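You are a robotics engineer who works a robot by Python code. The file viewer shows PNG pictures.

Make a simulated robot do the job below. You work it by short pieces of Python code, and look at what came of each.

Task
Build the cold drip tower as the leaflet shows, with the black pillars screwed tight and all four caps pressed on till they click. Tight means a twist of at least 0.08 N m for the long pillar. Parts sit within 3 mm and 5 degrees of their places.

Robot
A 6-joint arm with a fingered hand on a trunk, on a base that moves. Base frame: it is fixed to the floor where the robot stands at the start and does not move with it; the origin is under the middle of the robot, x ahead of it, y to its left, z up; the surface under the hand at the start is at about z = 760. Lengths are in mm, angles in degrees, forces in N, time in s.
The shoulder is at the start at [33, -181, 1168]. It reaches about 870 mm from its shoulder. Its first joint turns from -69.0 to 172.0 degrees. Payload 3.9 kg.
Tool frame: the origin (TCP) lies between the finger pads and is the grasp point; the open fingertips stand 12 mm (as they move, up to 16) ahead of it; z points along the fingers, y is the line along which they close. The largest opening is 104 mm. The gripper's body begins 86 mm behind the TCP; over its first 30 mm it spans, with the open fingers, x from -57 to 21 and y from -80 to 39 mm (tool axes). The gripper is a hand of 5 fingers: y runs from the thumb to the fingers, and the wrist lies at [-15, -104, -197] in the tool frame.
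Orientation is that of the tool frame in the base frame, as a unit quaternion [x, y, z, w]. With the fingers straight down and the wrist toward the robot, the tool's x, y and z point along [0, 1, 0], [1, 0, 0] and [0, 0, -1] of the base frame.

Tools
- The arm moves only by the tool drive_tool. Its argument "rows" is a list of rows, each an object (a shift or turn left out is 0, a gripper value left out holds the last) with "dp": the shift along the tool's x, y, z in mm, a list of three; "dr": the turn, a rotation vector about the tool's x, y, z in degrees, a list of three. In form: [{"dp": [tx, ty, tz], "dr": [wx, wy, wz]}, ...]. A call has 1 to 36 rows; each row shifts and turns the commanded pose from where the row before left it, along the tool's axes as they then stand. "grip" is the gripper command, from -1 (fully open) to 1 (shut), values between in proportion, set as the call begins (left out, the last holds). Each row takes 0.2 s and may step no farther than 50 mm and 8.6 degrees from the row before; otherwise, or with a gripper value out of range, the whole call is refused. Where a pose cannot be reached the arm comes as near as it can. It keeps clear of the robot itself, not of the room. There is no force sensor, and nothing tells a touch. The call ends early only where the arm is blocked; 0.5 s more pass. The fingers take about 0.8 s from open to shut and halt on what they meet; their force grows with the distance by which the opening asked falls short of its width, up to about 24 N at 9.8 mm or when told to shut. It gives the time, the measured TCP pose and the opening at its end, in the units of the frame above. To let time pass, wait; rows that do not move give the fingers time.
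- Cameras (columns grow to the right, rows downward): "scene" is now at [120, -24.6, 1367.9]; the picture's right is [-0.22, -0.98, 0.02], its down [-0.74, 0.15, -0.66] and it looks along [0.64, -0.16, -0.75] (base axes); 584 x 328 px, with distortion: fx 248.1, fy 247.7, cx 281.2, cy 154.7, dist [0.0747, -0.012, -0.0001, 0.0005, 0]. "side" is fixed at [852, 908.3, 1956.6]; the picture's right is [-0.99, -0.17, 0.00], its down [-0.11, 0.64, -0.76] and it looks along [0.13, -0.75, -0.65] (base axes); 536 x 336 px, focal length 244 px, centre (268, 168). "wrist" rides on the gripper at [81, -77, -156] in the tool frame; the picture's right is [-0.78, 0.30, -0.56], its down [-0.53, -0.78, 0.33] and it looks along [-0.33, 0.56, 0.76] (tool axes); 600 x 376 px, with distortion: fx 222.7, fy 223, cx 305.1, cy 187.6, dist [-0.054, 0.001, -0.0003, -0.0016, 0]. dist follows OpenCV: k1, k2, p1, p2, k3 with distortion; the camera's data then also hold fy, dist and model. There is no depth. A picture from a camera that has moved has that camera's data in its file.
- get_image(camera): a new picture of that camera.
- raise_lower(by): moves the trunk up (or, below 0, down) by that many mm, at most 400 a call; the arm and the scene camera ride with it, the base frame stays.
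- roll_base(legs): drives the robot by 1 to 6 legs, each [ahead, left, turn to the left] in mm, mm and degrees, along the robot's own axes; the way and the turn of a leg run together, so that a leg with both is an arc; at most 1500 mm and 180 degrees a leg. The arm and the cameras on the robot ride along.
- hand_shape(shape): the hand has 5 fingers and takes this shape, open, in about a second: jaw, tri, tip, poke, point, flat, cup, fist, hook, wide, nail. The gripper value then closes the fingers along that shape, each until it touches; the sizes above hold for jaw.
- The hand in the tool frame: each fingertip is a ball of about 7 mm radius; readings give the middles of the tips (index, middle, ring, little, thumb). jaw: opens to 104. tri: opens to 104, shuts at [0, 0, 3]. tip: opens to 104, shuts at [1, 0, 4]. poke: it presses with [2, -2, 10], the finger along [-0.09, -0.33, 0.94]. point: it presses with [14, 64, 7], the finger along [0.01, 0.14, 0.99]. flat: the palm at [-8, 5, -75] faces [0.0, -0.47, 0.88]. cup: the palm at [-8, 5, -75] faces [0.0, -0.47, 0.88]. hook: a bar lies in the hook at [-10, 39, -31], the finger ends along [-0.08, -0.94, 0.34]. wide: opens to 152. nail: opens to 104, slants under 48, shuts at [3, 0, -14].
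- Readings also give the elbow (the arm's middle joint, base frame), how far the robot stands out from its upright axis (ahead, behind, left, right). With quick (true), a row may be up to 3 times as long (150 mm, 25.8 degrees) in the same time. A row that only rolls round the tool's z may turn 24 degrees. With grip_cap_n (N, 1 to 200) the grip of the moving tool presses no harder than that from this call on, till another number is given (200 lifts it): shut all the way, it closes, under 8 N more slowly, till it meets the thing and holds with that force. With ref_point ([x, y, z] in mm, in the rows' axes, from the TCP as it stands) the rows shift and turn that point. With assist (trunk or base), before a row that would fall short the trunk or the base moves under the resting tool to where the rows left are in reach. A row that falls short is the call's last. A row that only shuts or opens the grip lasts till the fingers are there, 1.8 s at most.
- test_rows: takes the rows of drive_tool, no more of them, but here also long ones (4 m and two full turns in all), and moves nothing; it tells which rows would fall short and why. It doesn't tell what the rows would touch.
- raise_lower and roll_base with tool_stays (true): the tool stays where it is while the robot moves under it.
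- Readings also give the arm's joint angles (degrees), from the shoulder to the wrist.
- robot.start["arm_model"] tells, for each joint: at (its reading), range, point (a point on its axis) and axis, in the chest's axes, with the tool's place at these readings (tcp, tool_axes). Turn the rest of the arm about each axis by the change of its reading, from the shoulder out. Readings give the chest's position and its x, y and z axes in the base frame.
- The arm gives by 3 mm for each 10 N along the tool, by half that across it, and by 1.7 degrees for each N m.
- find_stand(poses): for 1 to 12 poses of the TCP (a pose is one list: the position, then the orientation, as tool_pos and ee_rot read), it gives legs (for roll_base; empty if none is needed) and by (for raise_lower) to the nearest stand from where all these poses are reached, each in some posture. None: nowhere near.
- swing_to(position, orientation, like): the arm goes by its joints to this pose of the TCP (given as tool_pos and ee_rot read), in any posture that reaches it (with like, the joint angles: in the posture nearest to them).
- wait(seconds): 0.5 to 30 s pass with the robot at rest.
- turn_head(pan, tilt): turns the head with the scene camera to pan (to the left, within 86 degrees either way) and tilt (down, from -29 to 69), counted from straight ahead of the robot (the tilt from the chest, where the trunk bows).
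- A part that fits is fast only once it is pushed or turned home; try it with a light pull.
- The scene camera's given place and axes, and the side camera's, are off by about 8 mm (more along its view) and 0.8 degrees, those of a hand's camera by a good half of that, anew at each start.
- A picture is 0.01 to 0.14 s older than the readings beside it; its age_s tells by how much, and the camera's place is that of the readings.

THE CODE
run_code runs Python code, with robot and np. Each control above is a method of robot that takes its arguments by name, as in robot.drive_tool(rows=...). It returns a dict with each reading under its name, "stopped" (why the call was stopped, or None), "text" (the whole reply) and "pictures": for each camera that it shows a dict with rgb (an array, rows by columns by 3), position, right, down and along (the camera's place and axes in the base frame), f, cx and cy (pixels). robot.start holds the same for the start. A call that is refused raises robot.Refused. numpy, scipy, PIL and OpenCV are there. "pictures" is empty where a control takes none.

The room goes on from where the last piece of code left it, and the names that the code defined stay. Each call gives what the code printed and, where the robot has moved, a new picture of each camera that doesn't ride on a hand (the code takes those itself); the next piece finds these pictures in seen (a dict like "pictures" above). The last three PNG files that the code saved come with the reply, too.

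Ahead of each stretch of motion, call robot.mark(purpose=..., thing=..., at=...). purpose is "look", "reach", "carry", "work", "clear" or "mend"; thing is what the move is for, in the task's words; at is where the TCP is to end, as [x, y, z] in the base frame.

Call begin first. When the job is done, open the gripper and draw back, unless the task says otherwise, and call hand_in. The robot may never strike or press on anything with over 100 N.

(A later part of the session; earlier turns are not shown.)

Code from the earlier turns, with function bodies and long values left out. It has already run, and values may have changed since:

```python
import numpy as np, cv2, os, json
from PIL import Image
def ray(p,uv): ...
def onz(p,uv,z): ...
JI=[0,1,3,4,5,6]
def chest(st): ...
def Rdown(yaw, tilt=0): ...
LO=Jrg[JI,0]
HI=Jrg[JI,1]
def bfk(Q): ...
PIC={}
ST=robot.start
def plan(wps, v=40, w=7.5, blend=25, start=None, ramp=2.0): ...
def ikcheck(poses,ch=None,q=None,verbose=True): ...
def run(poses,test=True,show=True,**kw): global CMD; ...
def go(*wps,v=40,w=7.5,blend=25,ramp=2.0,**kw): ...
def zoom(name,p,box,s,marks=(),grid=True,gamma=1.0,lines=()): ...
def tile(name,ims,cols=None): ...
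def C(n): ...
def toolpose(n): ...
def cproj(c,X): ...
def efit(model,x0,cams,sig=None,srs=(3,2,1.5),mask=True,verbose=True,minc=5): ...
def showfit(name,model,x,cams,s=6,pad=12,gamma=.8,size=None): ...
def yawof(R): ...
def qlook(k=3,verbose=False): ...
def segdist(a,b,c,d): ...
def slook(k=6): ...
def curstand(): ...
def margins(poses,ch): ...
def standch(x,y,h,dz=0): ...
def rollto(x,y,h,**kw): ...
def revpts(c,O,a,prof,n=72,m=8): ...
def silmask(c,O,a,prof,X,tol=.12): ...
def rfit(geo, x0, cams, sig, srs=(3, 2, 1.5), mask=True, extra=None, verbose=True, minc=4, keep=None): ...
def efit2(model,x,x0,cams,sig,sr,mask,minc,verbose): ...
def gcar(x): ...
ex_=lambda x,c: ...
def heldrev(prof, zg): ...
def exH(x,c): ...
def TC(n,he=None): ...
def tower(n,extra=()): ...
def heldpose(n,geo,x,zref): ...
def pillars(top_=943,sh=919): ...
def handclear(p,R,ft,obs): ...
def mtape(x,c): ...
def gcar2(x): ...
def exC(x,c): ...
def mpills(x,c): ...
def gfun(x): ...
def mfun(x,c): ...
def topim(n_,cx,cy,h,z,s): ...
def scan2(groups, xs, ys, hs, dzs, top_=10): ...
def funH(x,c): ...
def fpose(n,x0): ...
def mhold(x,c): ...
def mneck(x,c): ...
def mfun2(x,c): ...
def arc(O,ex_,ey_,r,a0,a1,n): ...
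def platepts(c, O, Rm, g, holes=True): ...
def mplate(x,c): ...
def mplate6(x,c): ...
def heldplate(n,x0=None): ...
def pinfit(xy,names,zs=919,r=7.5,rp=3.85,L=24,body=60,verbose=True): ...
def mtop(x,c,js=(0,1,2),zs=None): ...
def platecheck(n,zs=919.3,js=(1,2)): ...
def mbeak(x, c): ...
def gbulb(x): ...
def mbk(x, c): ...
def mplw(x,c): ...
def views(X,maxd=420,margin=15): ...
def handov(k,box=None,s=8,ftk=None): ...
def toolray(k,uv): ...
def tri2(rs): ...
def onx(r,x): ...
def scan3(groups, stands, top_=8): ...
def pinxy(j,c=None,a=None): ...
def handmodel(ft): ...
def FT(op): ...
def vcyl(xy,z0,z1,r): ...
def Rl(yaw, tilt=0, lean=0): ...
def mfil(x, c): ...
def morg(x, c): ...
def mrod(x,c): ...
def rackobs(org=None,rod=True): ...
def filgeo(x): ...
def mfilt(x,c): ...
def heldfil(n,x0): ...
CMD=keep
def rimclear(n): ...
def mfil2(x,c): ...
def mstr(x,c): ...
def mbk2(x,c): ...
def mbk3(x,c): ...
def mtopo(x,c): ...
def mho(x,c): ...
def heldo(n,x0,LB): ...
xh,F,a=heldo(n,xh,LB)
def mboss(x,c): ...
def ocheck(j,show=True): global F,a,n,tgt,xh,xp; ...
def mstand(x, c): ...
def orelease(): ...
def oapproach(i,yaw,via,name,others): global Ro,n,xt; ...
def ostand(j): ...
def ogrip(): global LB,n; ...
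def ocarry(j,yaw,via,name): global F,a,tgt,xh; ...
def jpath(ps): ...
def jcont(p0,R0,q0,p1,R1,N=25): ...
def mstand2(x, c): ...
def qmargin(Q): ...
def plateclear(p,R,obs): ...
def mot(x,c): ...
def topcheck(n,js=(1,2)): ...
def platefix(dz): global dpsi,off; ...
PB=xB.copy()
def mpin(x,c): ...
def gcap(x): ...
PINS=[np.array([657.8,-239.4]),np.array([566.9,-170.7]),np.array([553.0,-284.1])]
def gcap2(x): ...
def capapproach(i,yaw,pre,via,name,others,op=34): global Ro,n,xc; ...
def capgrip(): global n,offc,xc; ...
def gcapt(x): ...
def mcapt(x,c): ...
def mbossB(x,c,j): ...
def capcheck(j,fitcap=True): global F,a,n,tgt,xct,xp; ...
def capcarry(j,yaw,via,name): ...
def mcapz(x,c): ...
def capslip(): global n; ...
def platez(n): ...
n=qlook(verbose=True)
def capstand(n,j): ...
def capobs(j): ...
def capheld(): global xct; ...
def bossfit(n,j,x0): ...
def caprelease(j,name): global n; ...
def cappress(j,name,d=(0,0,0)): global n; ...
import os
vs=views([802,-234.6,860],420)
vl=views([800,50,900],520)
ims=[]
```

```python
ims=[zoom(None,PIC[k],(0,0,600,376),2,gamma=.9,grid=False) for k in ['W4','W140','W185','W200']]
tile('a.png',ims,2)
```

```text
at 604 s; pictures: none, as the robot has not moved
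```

View /workdir/runs/start0/a.png

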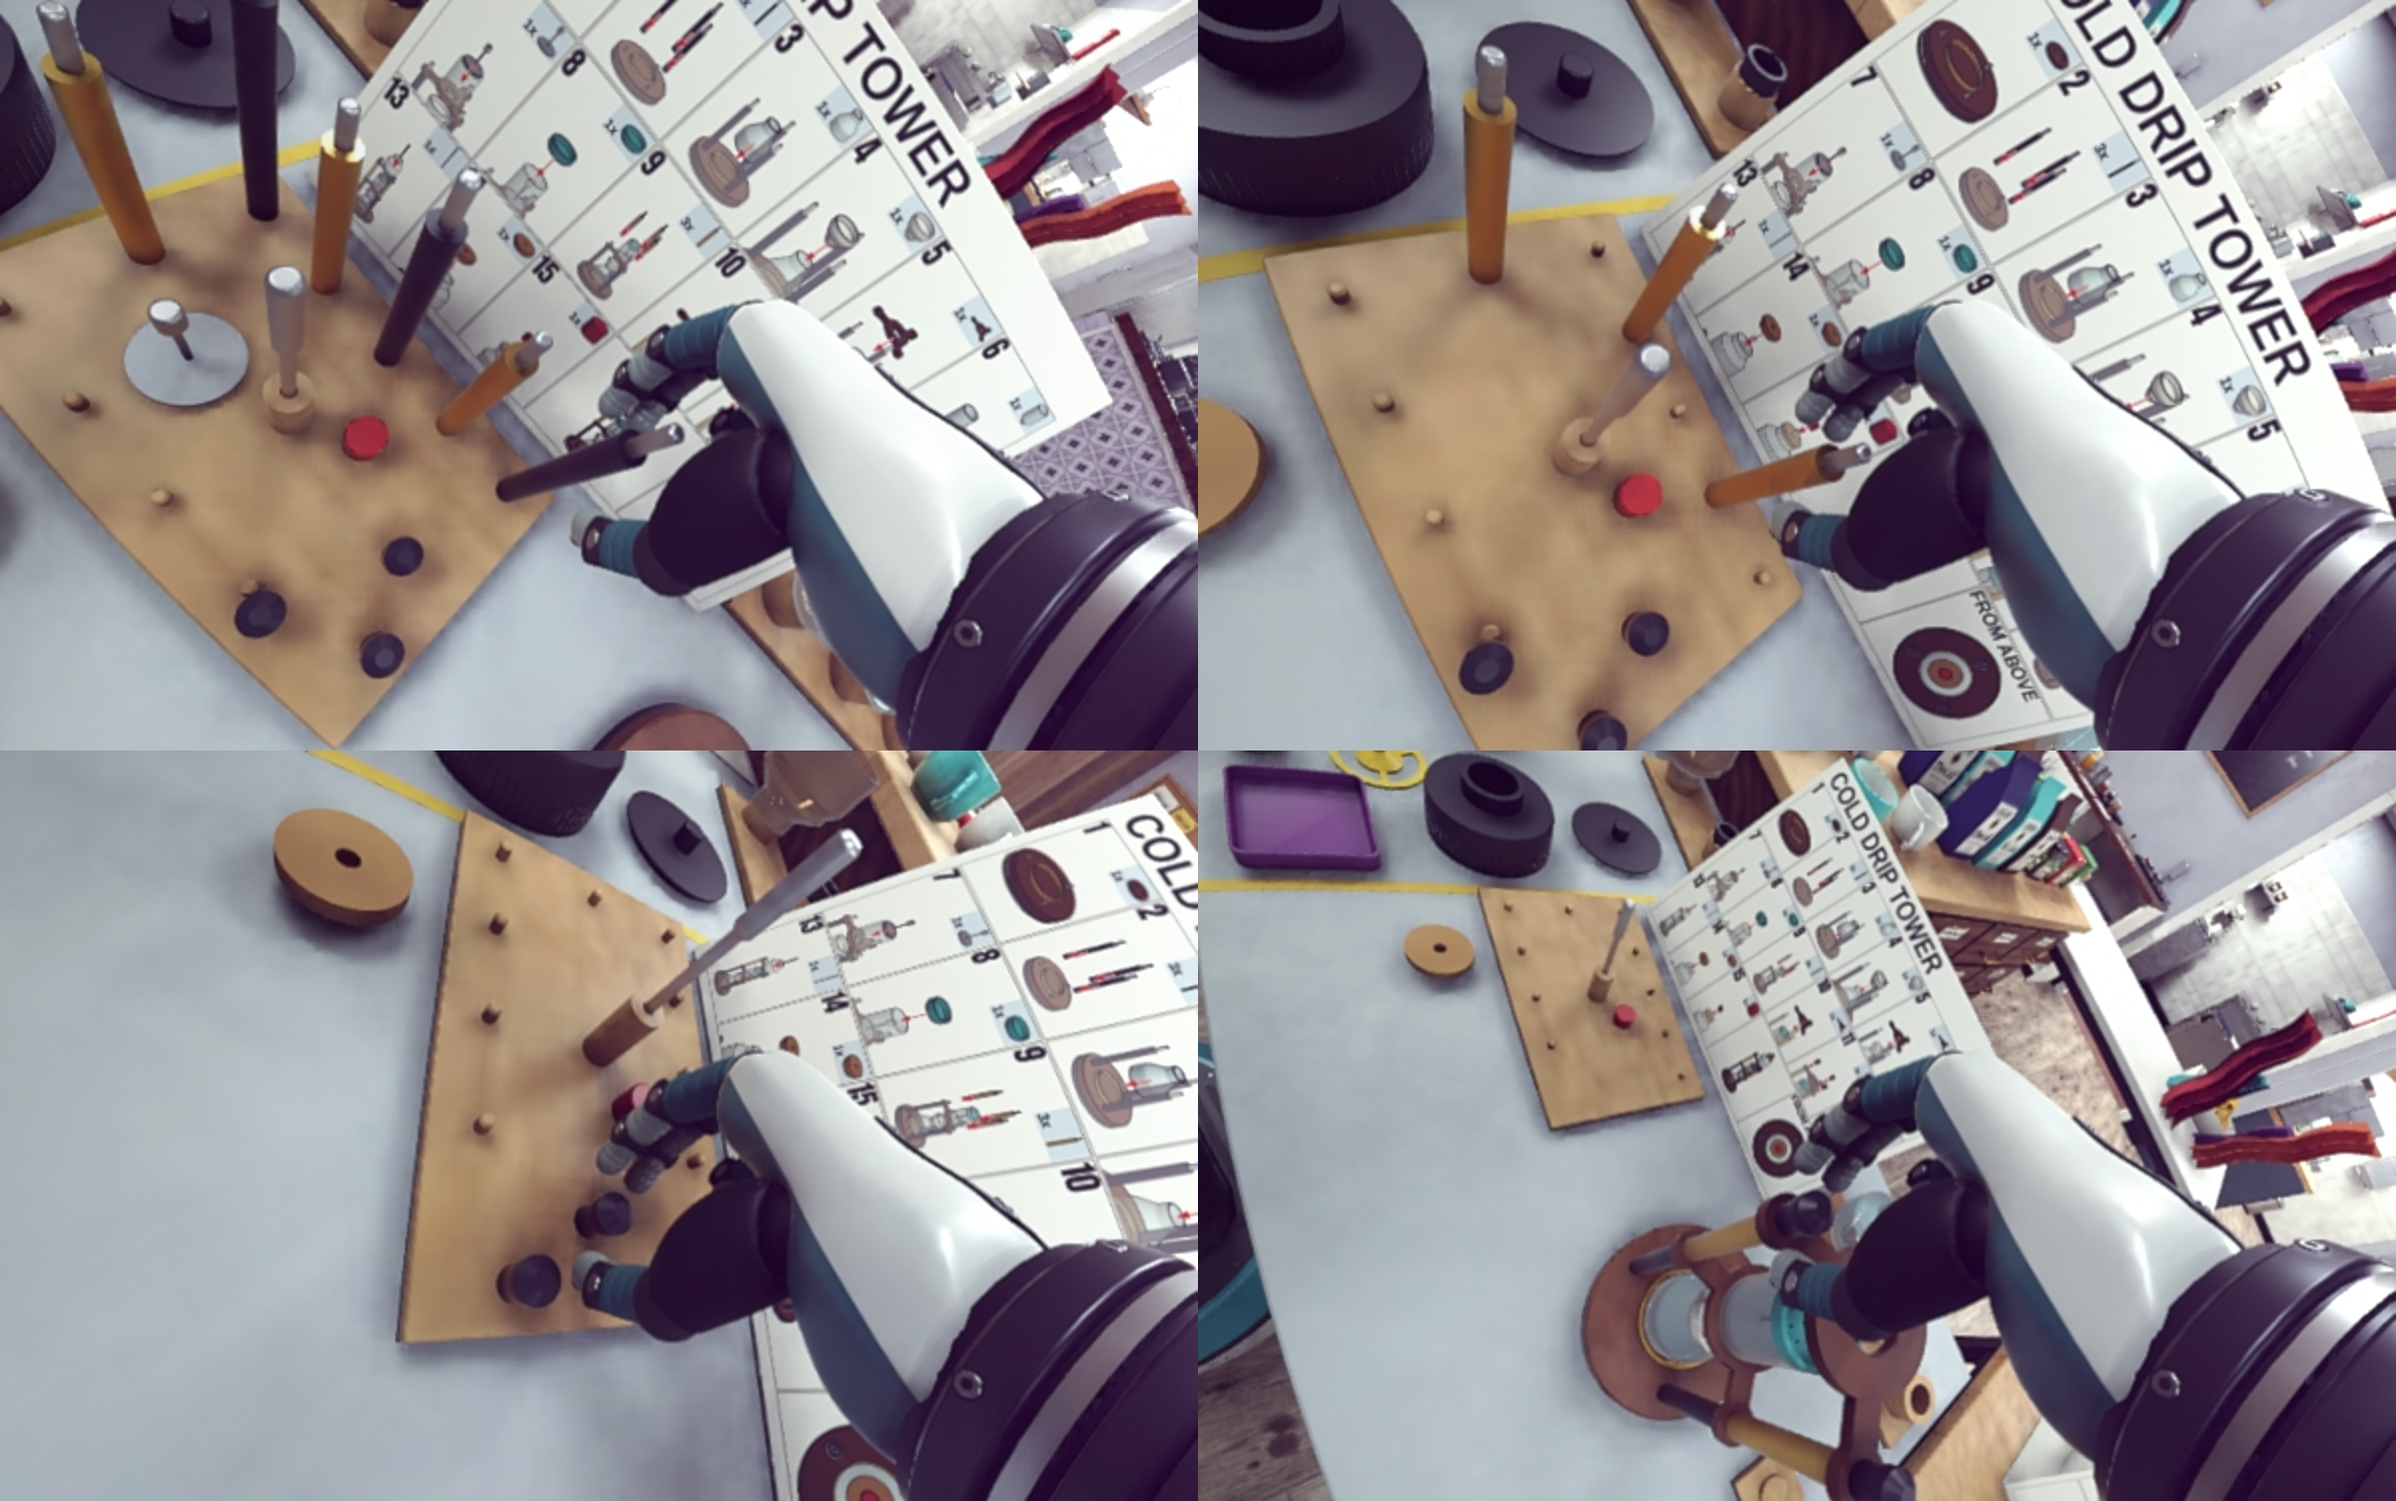

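```python
import cv2
def leaf(k,y0,y1,s0,s1,res=5):
    ys=np.arange(y0,y1,-1/res);ss=np.arange(s1,s0,-1/res);Y,S=np.meshgrid(ys,ss)
    u=np.array([138,0,265.]);u/=np.linalg.norm(u)
    X=np.array([735,0,761.])+S[...,None]*u+Y[...,None]*[0,1,0]
    uv=cproj(C(k),X.reshape(-1,3)).reshape(*Y.shape,2).astype(np.float32)
    return Image.fromarray(cv2.remap(np.asarray(PIC[k]['rgb']),uv[...,0],uv[...,1],cv2.INTER_CUBIC))
tile('c.png',[leaf('W140',275,-170,0,190,4),leaf('W139',275,-170,0,190,4)],1)
print([ (k,u,v,d) for k,u,v,d,e in views([795,-130,880],360)][-40:])
```

```text
[('W14', 324, 116, 320), ('W15', 33, 356, 194), ('W16', 325, 116, 320), ('W19', 324, 116, 319), ('W21', 325, 116, 319), ('W22', 30, 360, 193), ('W23', 326, 115, 318), ('W24', 166, 84, 243), ('W26', 325, 116, 319), ('W27', 167, 84, 242), ('W28', 28, 360, 191), ('W29', 326, 116, 318), ('W30', 169, 84, 242), ('W31', 29, 360, 191), ('W32', 326, 115, 317), ('W33', 166, 84, 241), ('W34', 27, 360, 190), ('W35', 326, 116, 318), ('W36', 166, 83, 241), ('W38', 327, 114, 317), ('W39', 170, 83, 240), ('W41', 309, 102, 308), ('W42', 242, 78, 273), ('W43', 169, 83, 239), ('W44', 167, 83, 239), ('W87', 258, 46, 327), ('W88', 123, 30, 273), ('W89', 33, 61, 245), ('W90', 28, 62, 245), ('W91', 189, 27, 297), ('W92', 134, 27, 276), ('W93', 136, 30, 275), ('W94', 136, 30, 275), ('W100', 352, 89, 348), ('W101', 358, 84, 344), ('W108', 348, 96, 355), ('W117', 123, 48, 255), ('W140', 449, 336, 351), ('W194', 536, 316, 358), ('W195', 537, 316, 358)]
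at 604 s; pictures: c.png
```

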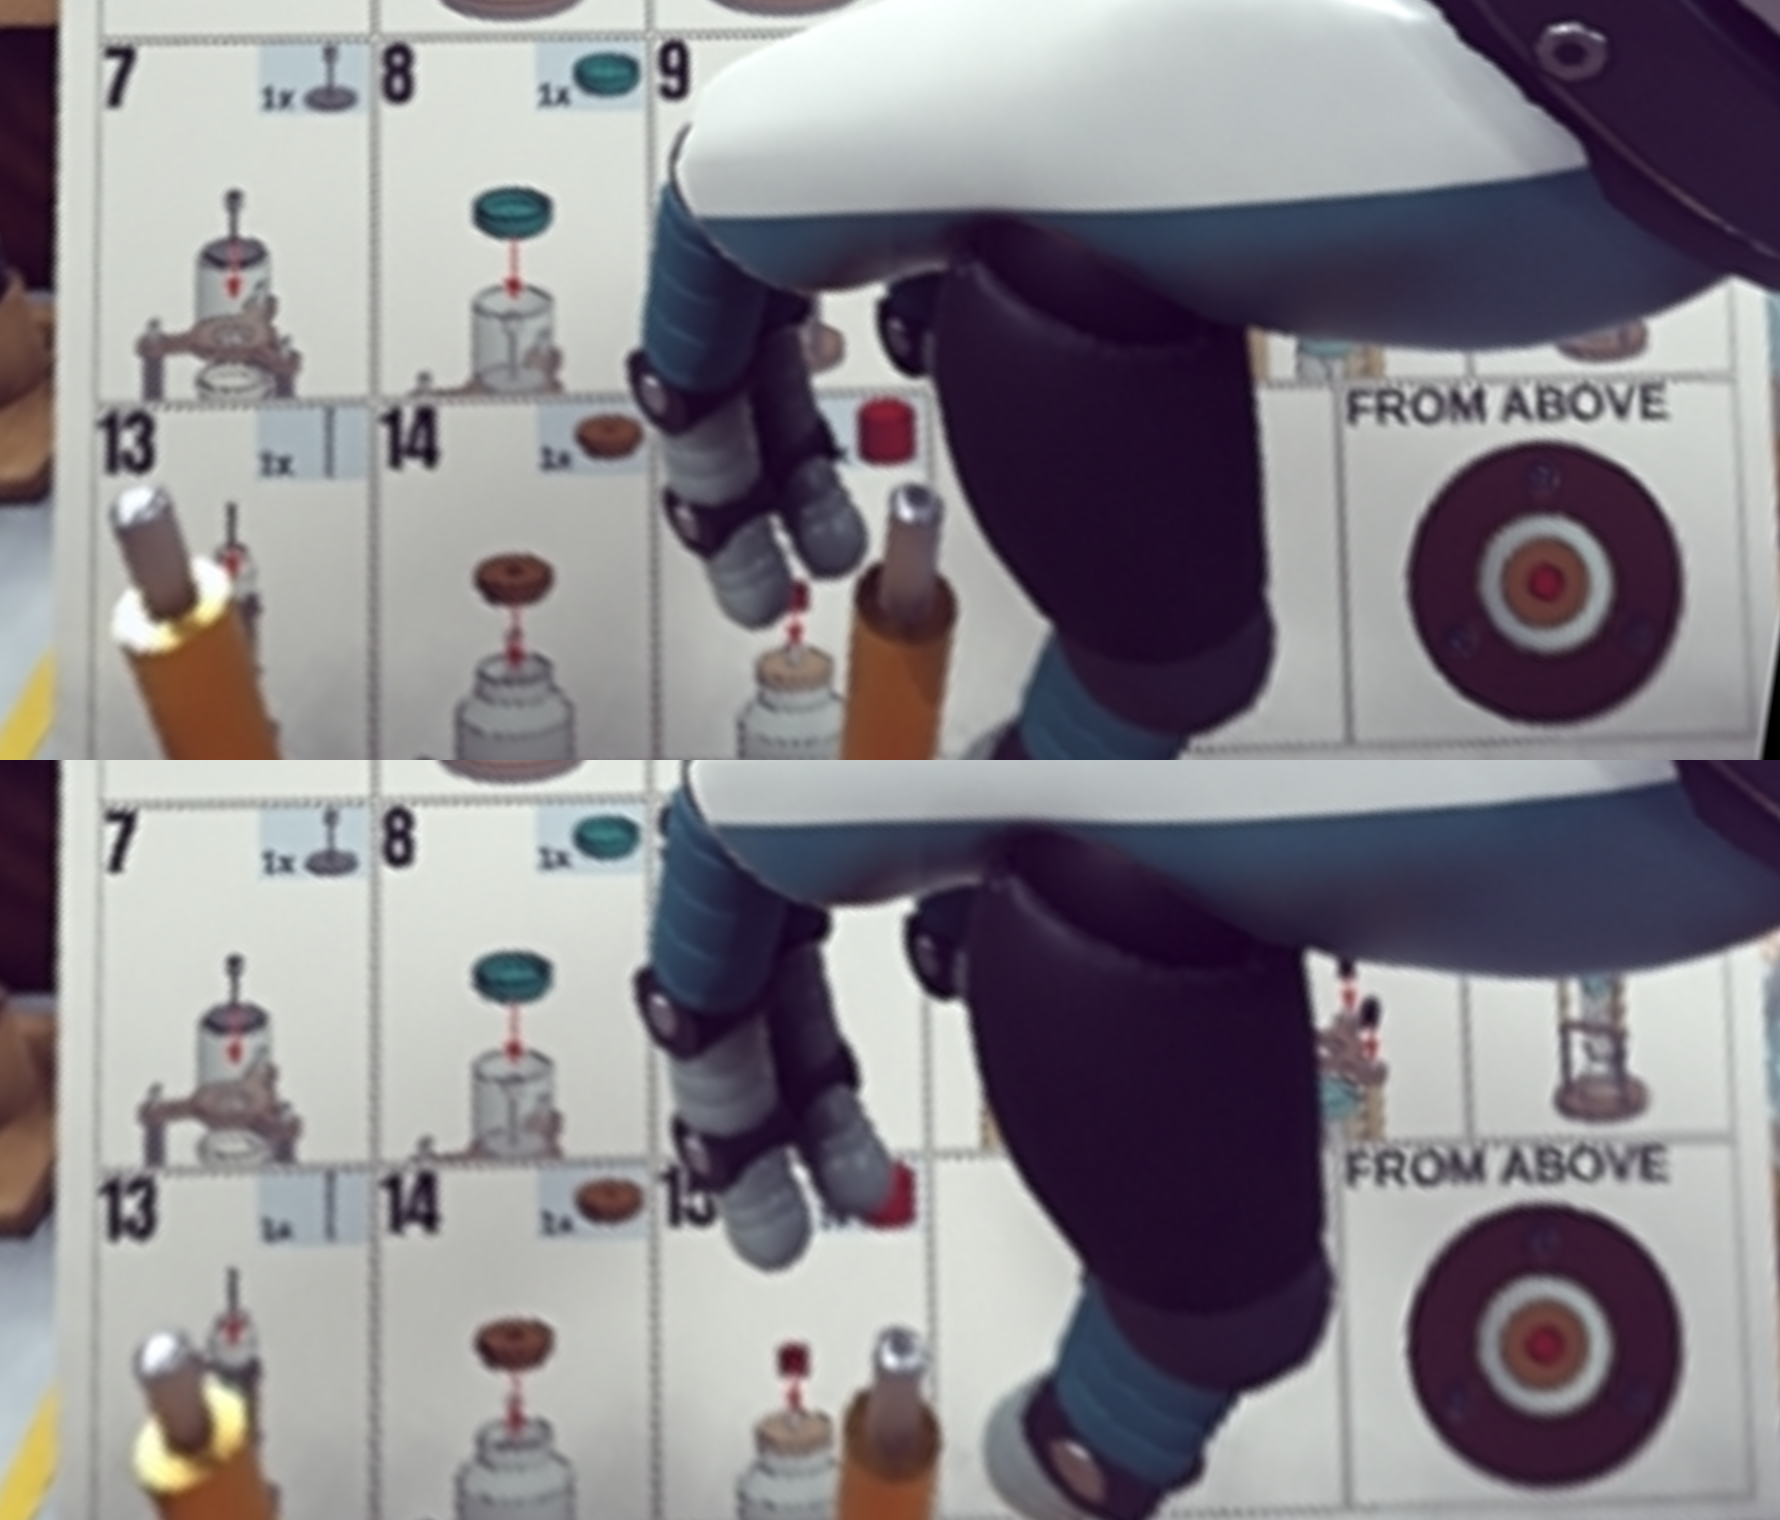

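View /workdir/runs/start0/c.png

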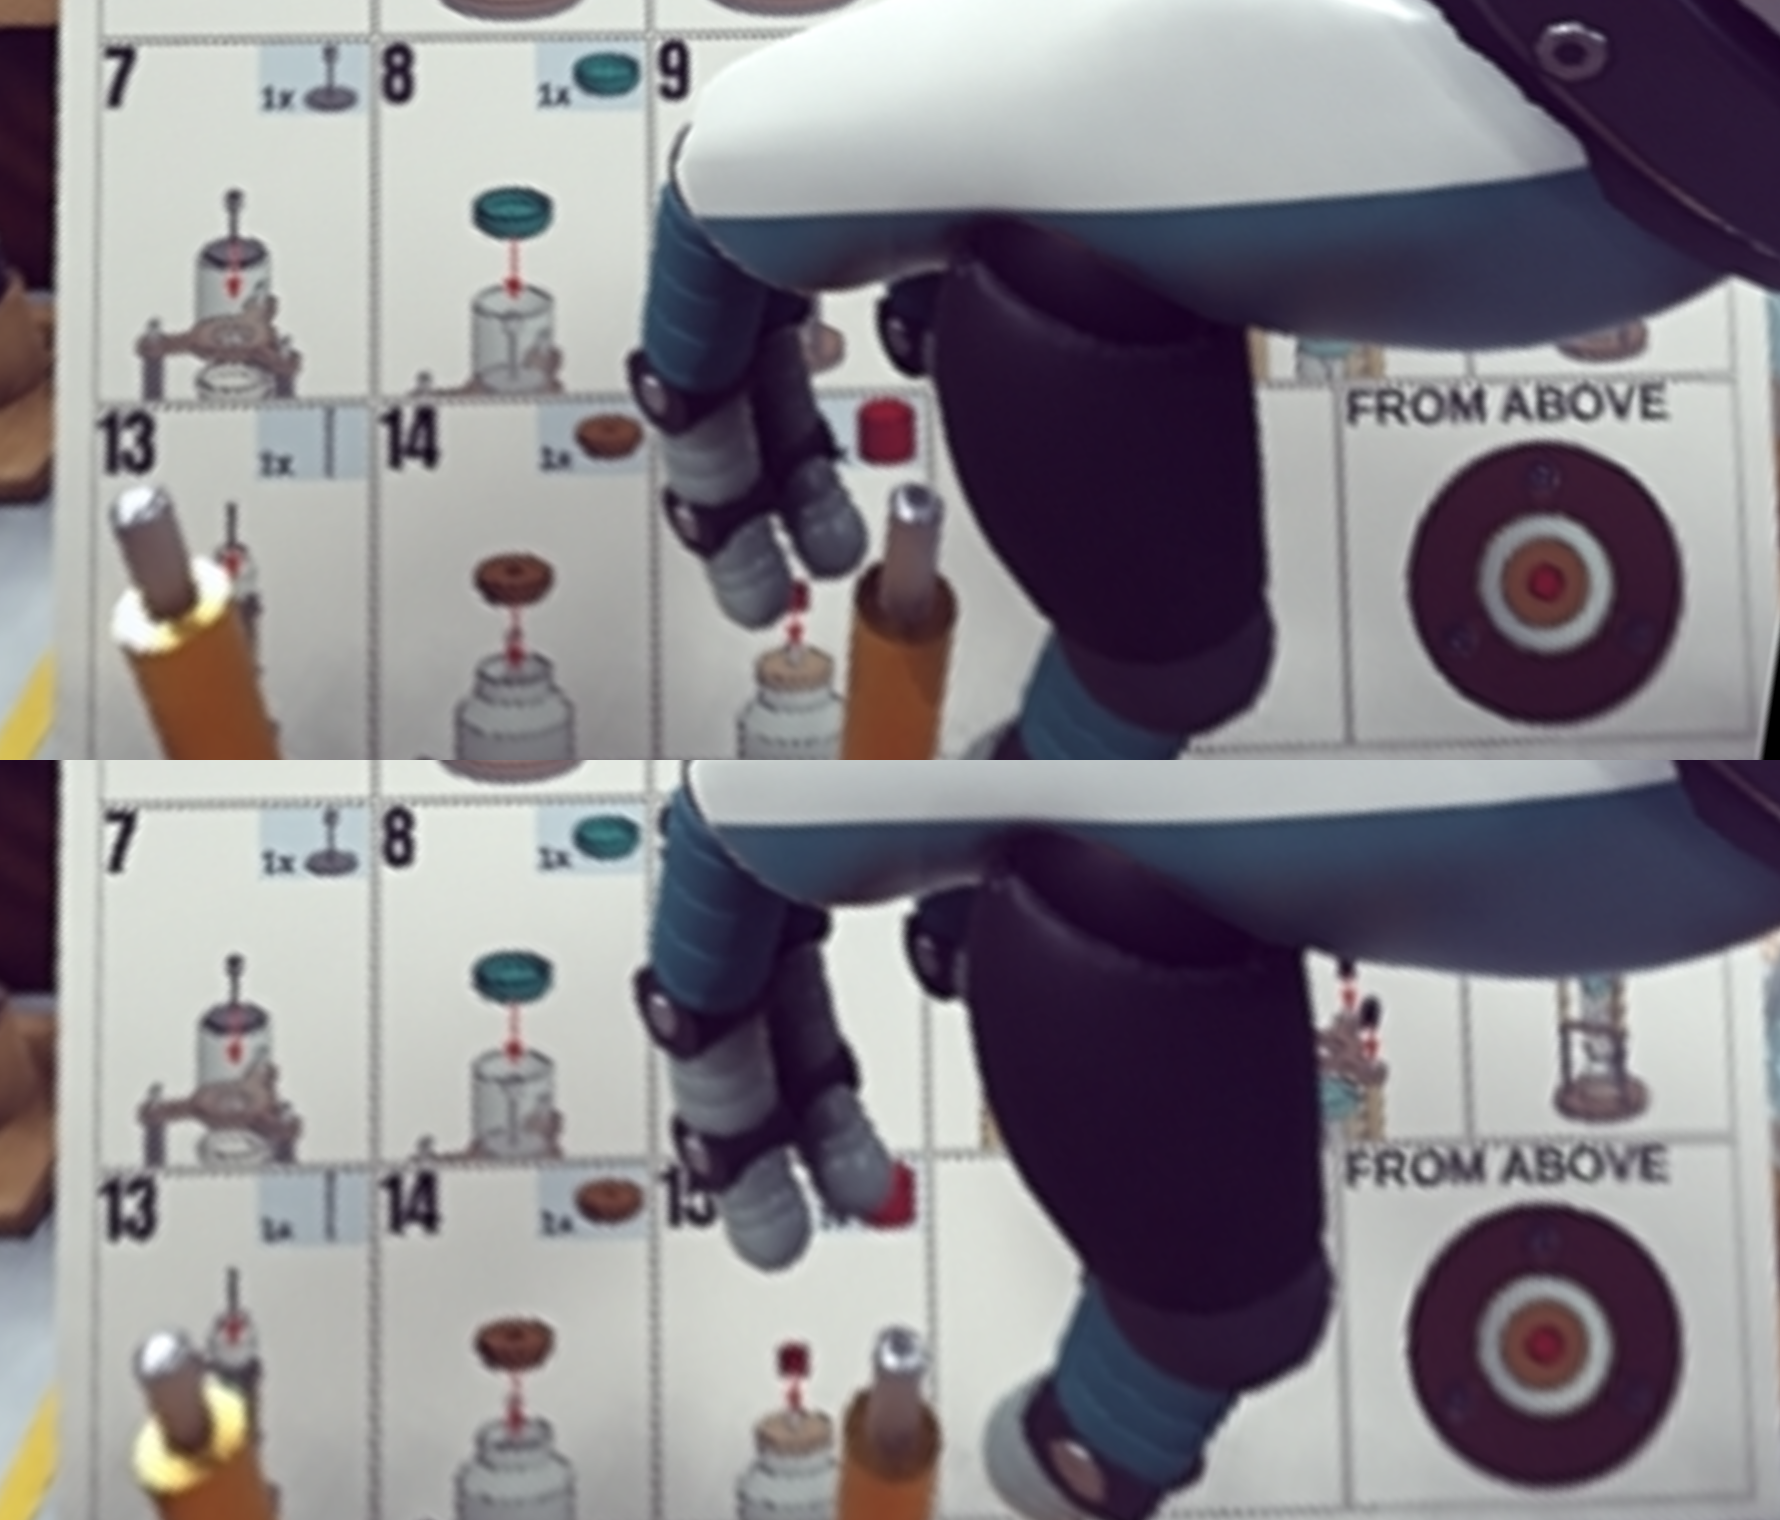

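```python
g=[('pick',[(802,-234.6,893),(802,-234.6,945)],[(y,0) for y in(-30,-20,-10,0,10,20)]),
   ('mid',[(730,-260,1150)],[(y,0) for y in range(-20,100,20)]),
   ('place',[(592.4,-231.4,1140),(592.4,-231.4,1190)],[(y,0) for y in range(-20,110,15)])]
stands=[(15,y,h,dz) for y in(-200,-130,-60,0,60) for h in(5,15,25,35) for dz in(0,-40)]
res=scan3(g,stands,14)
print(LO,HI)
```

```text
22 3 (15, -200, 35, 0) pick:26@(10, 0) mid:23@(40, 0) place:22@(55, 0)
16 3 (15, -200, 35, -40) pick:40@(10, 0) mid:17@(40, 0) place:16@(55, 0)
16 3 (15, -60, 25, -40) pick:24@(0, 0) mid:19@(20, 0) place:16@(70, 0)
11 3 (15, -130, 35, 0) pick:34@(10, 0) mid:27@(20, 0) place:11@(100, 0)
10 3 (15, -130, 35, -40) pick:46@(10, 0) mid:23@(40, 0) place:10@(100, 0)
8 3 (15, 0, 25, -40) pick:18@(-10, 0) mid:23@(20, 0) place:8@(85, 0)
7 3 (15, -130, 25, -40) pick:20@(0, 0) mid:17@(20, 0) place:7@(55, 0)
-1 2 (15, -200, 5, 0) pick:-1@(-30, 0) mid:19@(40, 0) place:4@(25, 0)
-1 2 (15, -200, 15, 0) pick:-1@(-30, 0) mid:26@(20, 0) place:6@(-5, 0)
-1 2 (15, -130, 5, 0) pick:-1@(-30, 0) mid:26@(40, 0) place:6@(-5, 0)
-1 2 (15, -130, 5, -40) pick:-1@(-30, 0) mid:26@(40, 0) place:4@(-5, 0)
-1 2 (15, -130, 25, 0) pick:-1@(-30, 0) mid:22@(20, 0) place:13@(55, 0)
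-1 2 (15, -60, 5, 0) pick:-1@(-30, 0) mid:30@(20, 0) place:6@(-20, 0)
-1 2 (15, -60, 15, 0) pick:-1@(-30, 0) mid:25@(0, 0) place:6@(40, 0)
[ -66.  -23.    2. -164. -115. -172.] [170. 147. 144. 164. 115. 172.]
at 604 s; pictures: none, as the robot has not moved
```

```python
g=[('pick',[(802,-234.6,893),(802,-234.6,945)],[(y,0) for y in(-10,0,10)]),
   ('mid',[(740,-250,1190)],[(y,0) for y in range(0,70,20)]),
   ('place',[(592.4,-231.4,1140),(592.4,-231.4,1190)],[(y,0) for y in range(20,90,10)])]
stands=[(10,y,h,0) for y in(-210,-180,-150,-120,-90,-50,0) for h in(28,31,34,37,40)]
res=scan3(g,stands,14)
def showq(s,poses):
    m,Q=margins(poses,standch(*s))
    for (p,R),mm,q in zip(poses,m,Q): print(np.round(p),round(yawof(R)),round(mm),q.round(0))
for s in [(10,-180,34,0),(10,-120,31,0)]:
    print(s);showq(s,[((802,-234.6,893),Rdown(5)),((802,-234.6,1000),Rdown(5)),((740,-250,1190),Rdown(30))]+[((592.4,-231.4,z),Rdown(y)) for y in(30,45,60,75) for z in(1140,1200)])
```

```text
18 3 (10, -210, 37, 0) pick:25@(10, 0) mid:18@(40, 0) place:20@(80, 0)
18 3 (10, -180, 34, 0) pick:18@(10, 0) mid:18@(40, 0) place:21@(40, 0)
17 3 (10, -150, 34, 0) pick:24@(0, 0) mid:19@(40, 0) place:17@(20, 0)
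15 3 (10, -180, 37, 0) pick:30@(10, 0) mid:20@(40, 0) place:15@(20, 0)
11 3 (10, -210, 40, 0) pick:34@(10, 0) mid:20@(40, 0) place:11@(20, 0)
4 3 (10, -90, 31, 0) pick:13@(0, 0) mid:20@(20, 0) place:4@(80, 0)
-1 2 (10, -210, 28, 0) pick:-1@(-10, 0) mid:19@(20, 0) place:4@(60, 0)
-1 2 (10, -210, 31, 0) pick:-1@(-10, 0) mid:18@(20, 0) place:9@(60, 0)
-1 2 (10, -210, 34, 0) pick:-1@(-10, 0) mid:18@(40, 0) place:16@(60, 0)
-1 2 (10, -180, 28, 0) pick:-1@(-10, 0) mid:18@(20, 0) place:9@(60, 0)
-1 2 (10, -180, 31, 0) pick:-1@(-10, 0) mid:18@(40, 0) place:16@(60, 0)
-1 2 (10, -180, 40, 0) pick:37@(10, 0) mid:23@(40, 0) place:-1@(20, 0)
-1 2 (10, -150, 28, 0) pick:-1@(-10, 0) mid:18@(20, 0) place:15@(60, 0)
-1 2 (10, -150, 31, 0) pick:-1@(-10, 0) mid:18@(40, 0) place:22@(40, 0)
(10, -180, 34, 0)
[ 802. -235.  893.] 5 18 [ 53.  20.  20.   3. -39.  15.]
[ 802. -235. 1000.] 5 46 [ 47.  23.  52.   6. -65.  16.]
[ 740 -250 1190] 30 18 [ 49.  36.  84.  33. -97.  -1.]
[ 592. -231. 1140.] 30 20 [ 17.  49. 124.  43. -95.  29.]
[ 592. -231. 1200.] 30 11 [  27.   50.  124.   48. -104.   29.]
[ 592. -231. 1140.] 45 21 [ 14.  59. 122.  59. -83.  18.]
[ 592. -231. 1200.] 45 21 [ 25.  59. 122.  63. -93.  19.]
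[ 592. -231. 1140.] 60 18 [ 16.  62. 117.  71. -80.   1.]
[ 592. -231. 1200.] 60 18 [ 27.  62. 117.  75. -89.   3.]
[ 592. -231. 1140.] 75 20 [ 21.  60. 111.  81. -85. -17.]
[ 592. -231. 1200.] 75 21 [ 31.  59. 111.  83. -94. -13.]
(10, -120, 31, 0)
[ 802. -235.  893.] 5 -1 [nan nan nan nan nan nan]
[ 802. -235. 1000.] 5 49 [ 47.  26.  51.  11. -64.  11.]
[ 740 -250 1190] 30 20 [ 49.  40.  81.  38. -95.  -5.]
[ 592. -231. 1140.] 30 3 [  1.  77. 125.  58. -68.  38.]
[ 592. -231. 1200.] 30 6 [ 15.  74. 124.  64. -81.  34.]
[ 592. -231. 1140.] 45 -1 [nan nan nan nan nan nan]
[ 592. -231. 1200.] 45 -6 [ 10.  86. 121.  80. -65.  19.]
[ 592. -231. 1140.] 60 2 [  7.  78. 115.  84. -65.  -4.]
[ 592. -231. 1200.] 60 5 [ 20.  75. 115.  87. -77.  -3.]
[ 592. -231. 1140.] 75 12 [ 17.  68. 108.  90. -80. -23.]
[ 592. -231. 1200.] 75 13 [ 28.  67. 108.  91. -89. -20.]
at 604 s; pictures: none, as the robot has not moved
```

```python
ps=plan([(CMD[0]+[0,0,30],CMD[1]),(CMD[0]+[12,0,85],Rdown(20))],v=30,blend=12)
J=jpath(ps);print(J.round(0)[::2]);ikcheck(ps)
ps2=plan([(CMD[0]+[0,0,30],CMD[1]),(CMD[0]+[12,0,85],Rdown(42))],v=30,blend=12)
J=jpath(ps2);print(J.round(0)[::2]);ikcheck(ps2)
```

```text
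[[ 567. -171. 1085.   14.   67.   95.   83.  -71.  -25.    0.]
 [ 571. -171. 1123.   14.   70.   98.   81.  -71.  -13.    0.]
 [ 578. -171. 1153.   16.   71.  102.   73.  -73.    3.    0.]]
ik worst 0.03 margin 40.4 end [ 17.  70. 103.  70. -75.   6.]
[[ 567. -171. 1084.   13.   67.   95.   83.  -71.  -25.    0.]
 [ 573. -171. 1130.   21.   67.   94.   83.  -78.  -23.    0.]
 [ 579. -171. 1159.   28.   64.   93.   81.  -85.  -23.    0.]]
ik worst 0.02 margin 29.9 end [ 28.  64.  93.  81. -85. -23.]
at 604 s; pictures: none, as the robot has not moved
```

```python
robot.mark(purpose='clear',thing='third black cap',at=[579,-171,1159])
ps=plan([(CMD[0]+[0,0,30],CMD[1]),(CMD[0]+[12,0,85],Rdown(25))],v=30,blend=12)
run(ps)
robot.mark(purpose='reach',thing='glass bulb',at=[802,-234.6,895])
rollto(12,-190,36)
print(CMD[0],yawof(CMD[1]),ST['joint angles'],ST['chest position'])
n=qlook(verbose=True);zoom('a.png',PIC[n],(0,0,600,376),2,grid=False)
```

```text
t 605.9 stop None pos [578.6, -170.7, 1158.3] err [-0.5   0.03 -1.04] rot err [ 0.12  0.19 -0.35] open 34.8 j [19.2, 69.3, 0.0, 102.0, 73.1, -76.1, 0.7]
stand [13.3, -189.6, 35.9] stop None tool [680.4, -308.8, 1158.7] open 34.8
[ 681.78 -306.7  1158.35] 47.37788760393731 [19.1, 69.4, 0.0, 102.4, 73.0, -76.2, 1.0] [-7.3, -210.5, 1347.3]
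W201: 153 lm, corr [ 0.51 -0.82  0.27 -0.05  0.01  0.01] med 0.09 tool [ 680.7  -309.15 1158.83] vs cmd [-1.08 -2.45  0.48] [-0.01  0.01  0.05]
at 609 s; pictures: scene, side, a.png
```

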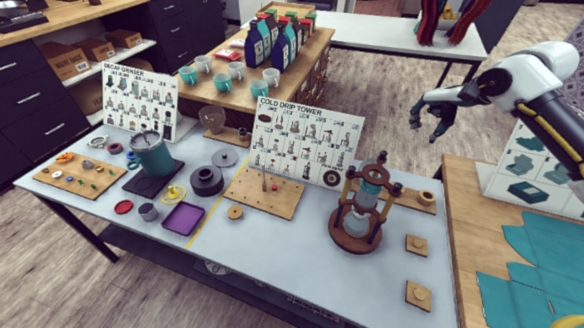

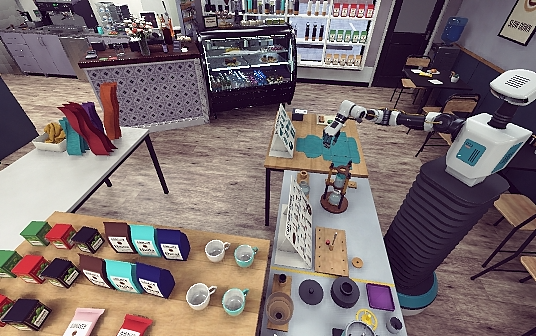

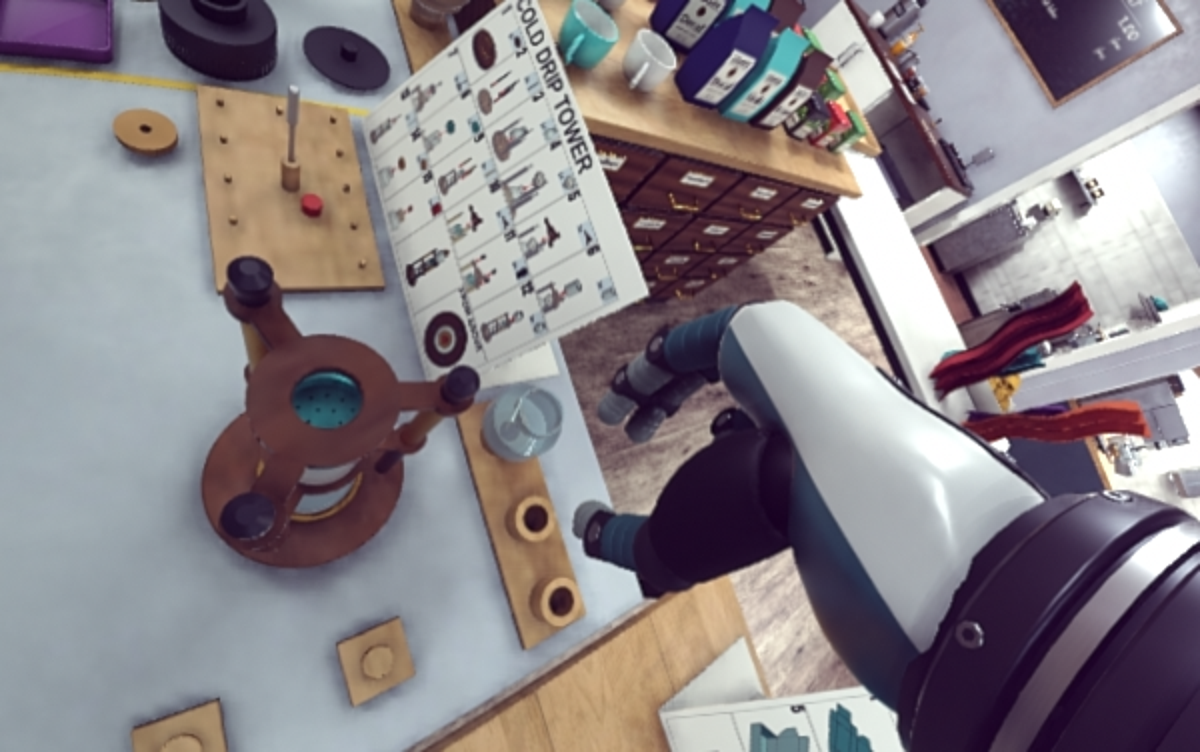

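```python
print(robot.start['arm_model']);print(ST['elbow'],JI)
xp=efit(mplate6,[*PB[:2],1054.8,PB[3],0,0],[C(n)],[2,2,.5,2,.5,.5],srs=(3,1.5,1.))
showfit('b.png',mplate6,xp,[C(n)],size=900)
```

```text
{'at': [15.15, 67.79, 0.0, 133.92, -124.08, 84.77, -139.9], 'range': [[-66.0, 170.0], [-23.0, 147.0], [0.0, 0.0], [2.0, 144.0], [-164.0, 164.0], [-115.0, 115.0], [-172.0, 172.0]], 'point': [[39.1, -107.6, 1.4], [39.1, -177.3, 1.6], [48.9, -269.3, -34.3], [100.6, -484.1, -110.2], [183.5, -441.6, -69.9], [283.1, -261.9, -6.3], [320.0, -262.1, -47.1]], 'axis': [[-0.0003, -1.0, 0.0034], [-0.9651, -0.0006, -0.262], [0.0, 0.0, 0.0], [-0.2427, -0.3748, 0.8948], [0.6266, 0.6436, 0.4396], [-0.4774, 0.7627, -0.4362], [0.6705, -0.0045, -0.7419]], 'slides': [False, False, False, False, False, False, False], 'tcp': [404.7, -248.0, -193.5], 'tool_axes': [[0.0005, 1.0, -0.0057], [0.996, 0.0, 0.0891], [0.0891, -0.0057, -0.996]]}
[361.6, -539.9, 1246.3] [0, 1, 3, 4, 5, 6]
fit [ 592.83 -231.84 1054.42   -7.2     0.31   -0.34] sd [0.07 0.09 0.28 0.07 0.3  0.33] n [132] med 0.35
at 609 s; pictures: b.png
```

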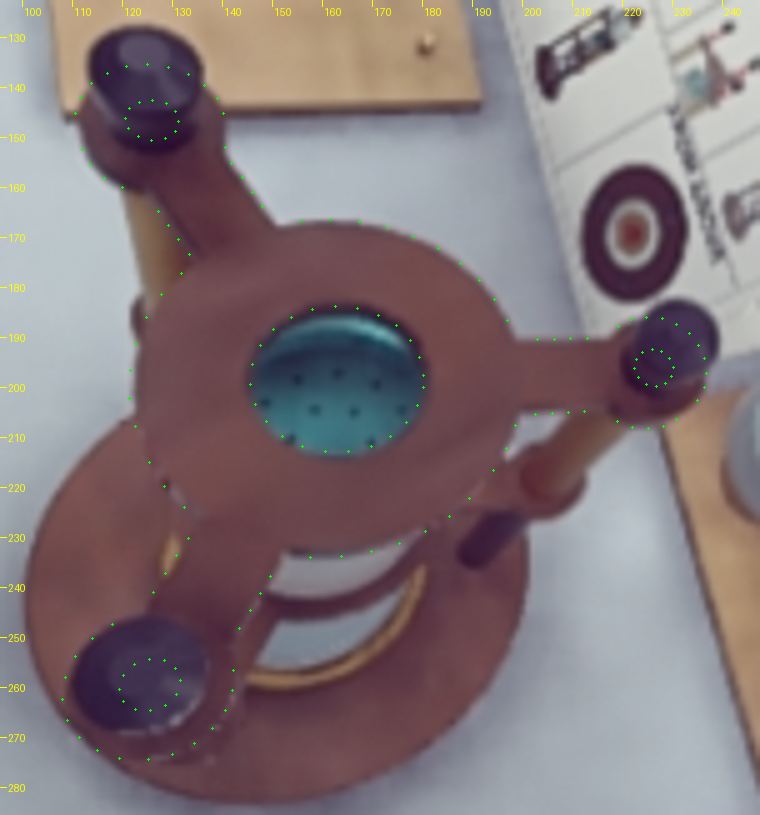

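```python
s_=slook();c=C(s_)
def links(Q,ch):
    p,R,A,Pp=bfk(np.atleast_2d(Q));return Pp@ch[1].T+ch[0]
Lk=links(np.array(ST['joint angles'])[JI],chest(ST))[0];print(Lk.round(0))
tp,tR=toolpose(n);cam=tp+tR@[81,-77,-156]
pts=np.vstack([Lk[2:],cam,tp])
def ring(c,X,r):
    d=X-c['position'];d/=np.linalg.norm(d);a=np.cross(d,[0,0,1]);a/=np.linalg.norm(a);b=np.cross(d,a);t=np.linspace(0,6.283,40)[:,None]
    return cproj(c,X+r*(np.cos(t)*a+np.sin(t)*b))
zoom('a.png',PIC[s_],(390,20,584,200),6,marks=cproj(c,pts),lines=[ring(c,Lk[4],45),ring(c,cam,26),ring(c,Lk[3],45),ring(c,Lk[5],40)])
D=seen['side'];zoom('b.png',D,(315,85,420,175),10,marks=cproj(D,pts),lines=[ring(D,Lk[4],45),ring(D,cam,26),ring(D,Lk[3],45),ring(D,Lk[5],40)])
```

```text
[[  88. -275. 1348.]
 [ 128. -331. 1348.]
 [ 364. -543. 1247.]
 [ 447. -493. 1277.]
 [ 618. -392. 1359.]
 [ 641. -368. 1315.]]
at 609 s; pictures: a.png, b.png
```

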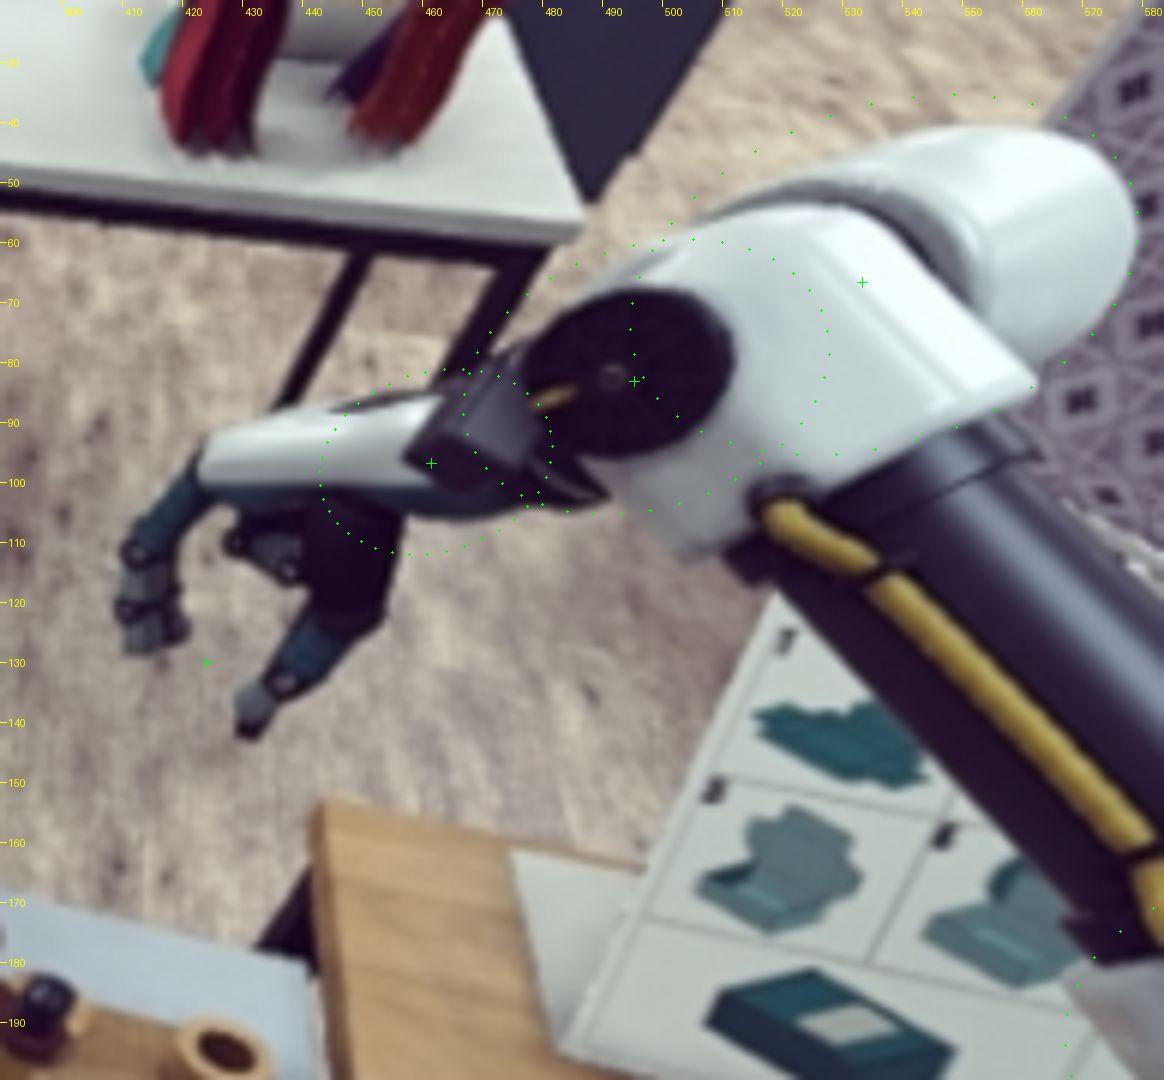

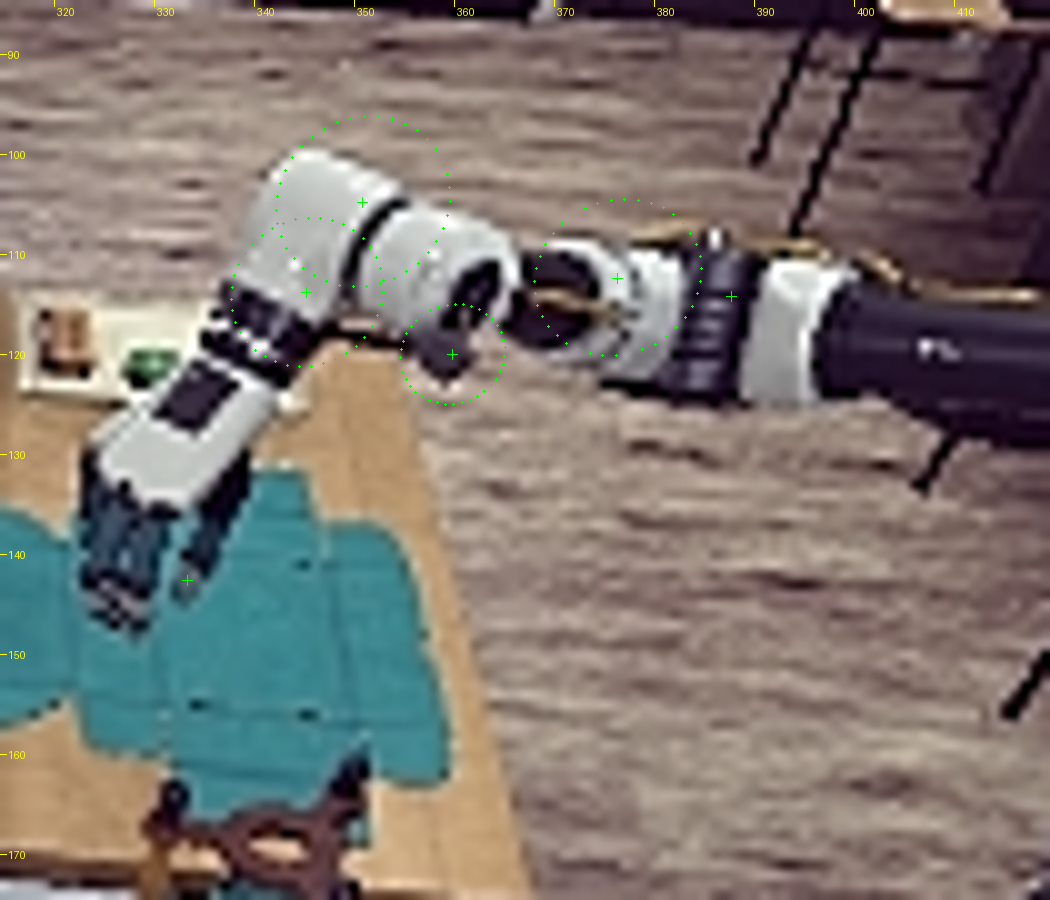

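```python
def armcaps(q,ch):
    p,R,A,Pp=bfk(np.atleast_2d(q));P_=Pp[0]@ch[1].T+ch[0];A_=A[0]@ch[1].T;W=P_[4];K=W-((W-P_[3])@A_[4])*A_[4];u=(W-K)/np.linalg.norm(W-K)
    return [(W,K-12*u,40),(K,P_[3],38),(P_[3],P_[2],50),(W,P_[5]+35*A_[5],40),(P_[2],P_[1],55)]
def armclear(q,ch,obs): return min((segdist(a,b,c_,d_)-r-r2,i) for i,(a,b,r) in enumerate(armcaps(q,ch)) for c_,d_,r2 in obs)
ac=armcaps(np.array(ST['joint angles'])[JI],chest(ST))
zoom('b.png',D,(315,85,420,175),10,lines=[ring(D,X,r) for a,b,r in ac for X in(a,b)])
print('leaflet corners from W201',onz(C(n),np.array([[323.5,148.5]]),1026),'teal',onz(c,np.array([[519,118.]]),1026),onz(c,np.array([[483,195.]]),761))
# triangulate the drip leaflet's top right corner
def tri2(cs,uvs):
    A=np.zeros((3,3));b=np.zeros(3)
    for c_,uv in zip(cs,uvs):
        d=ray(c_,np.array(uv,float));d=d/np.linalg.norm(d);M=np.eye(3)-np.outer(d,d);A+=M;b+=M@np.array(c_['position'])
    return np.linalg.solve(A,b)
zoom('a.png',PIC[s_],(330,100,400,200),9,marks=cproj(c,np.array([[873,-168,1026.],[735,-168,761]])))
zoom('c.png',PIC[n],(200,120,340,240),7,marks=cproj(C(n),np.array([[873,-168,1026.],[735,-168,761]])))
```

```text
leaflet corners from W201 [[ 877.95 -166.86 1026.  ]] teal [[1062.26 -635.27 1026.  ]] [[ 931.55 -647.3   761.  ]]
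at 609 s; pictures: b.png, a.png, c.png
```

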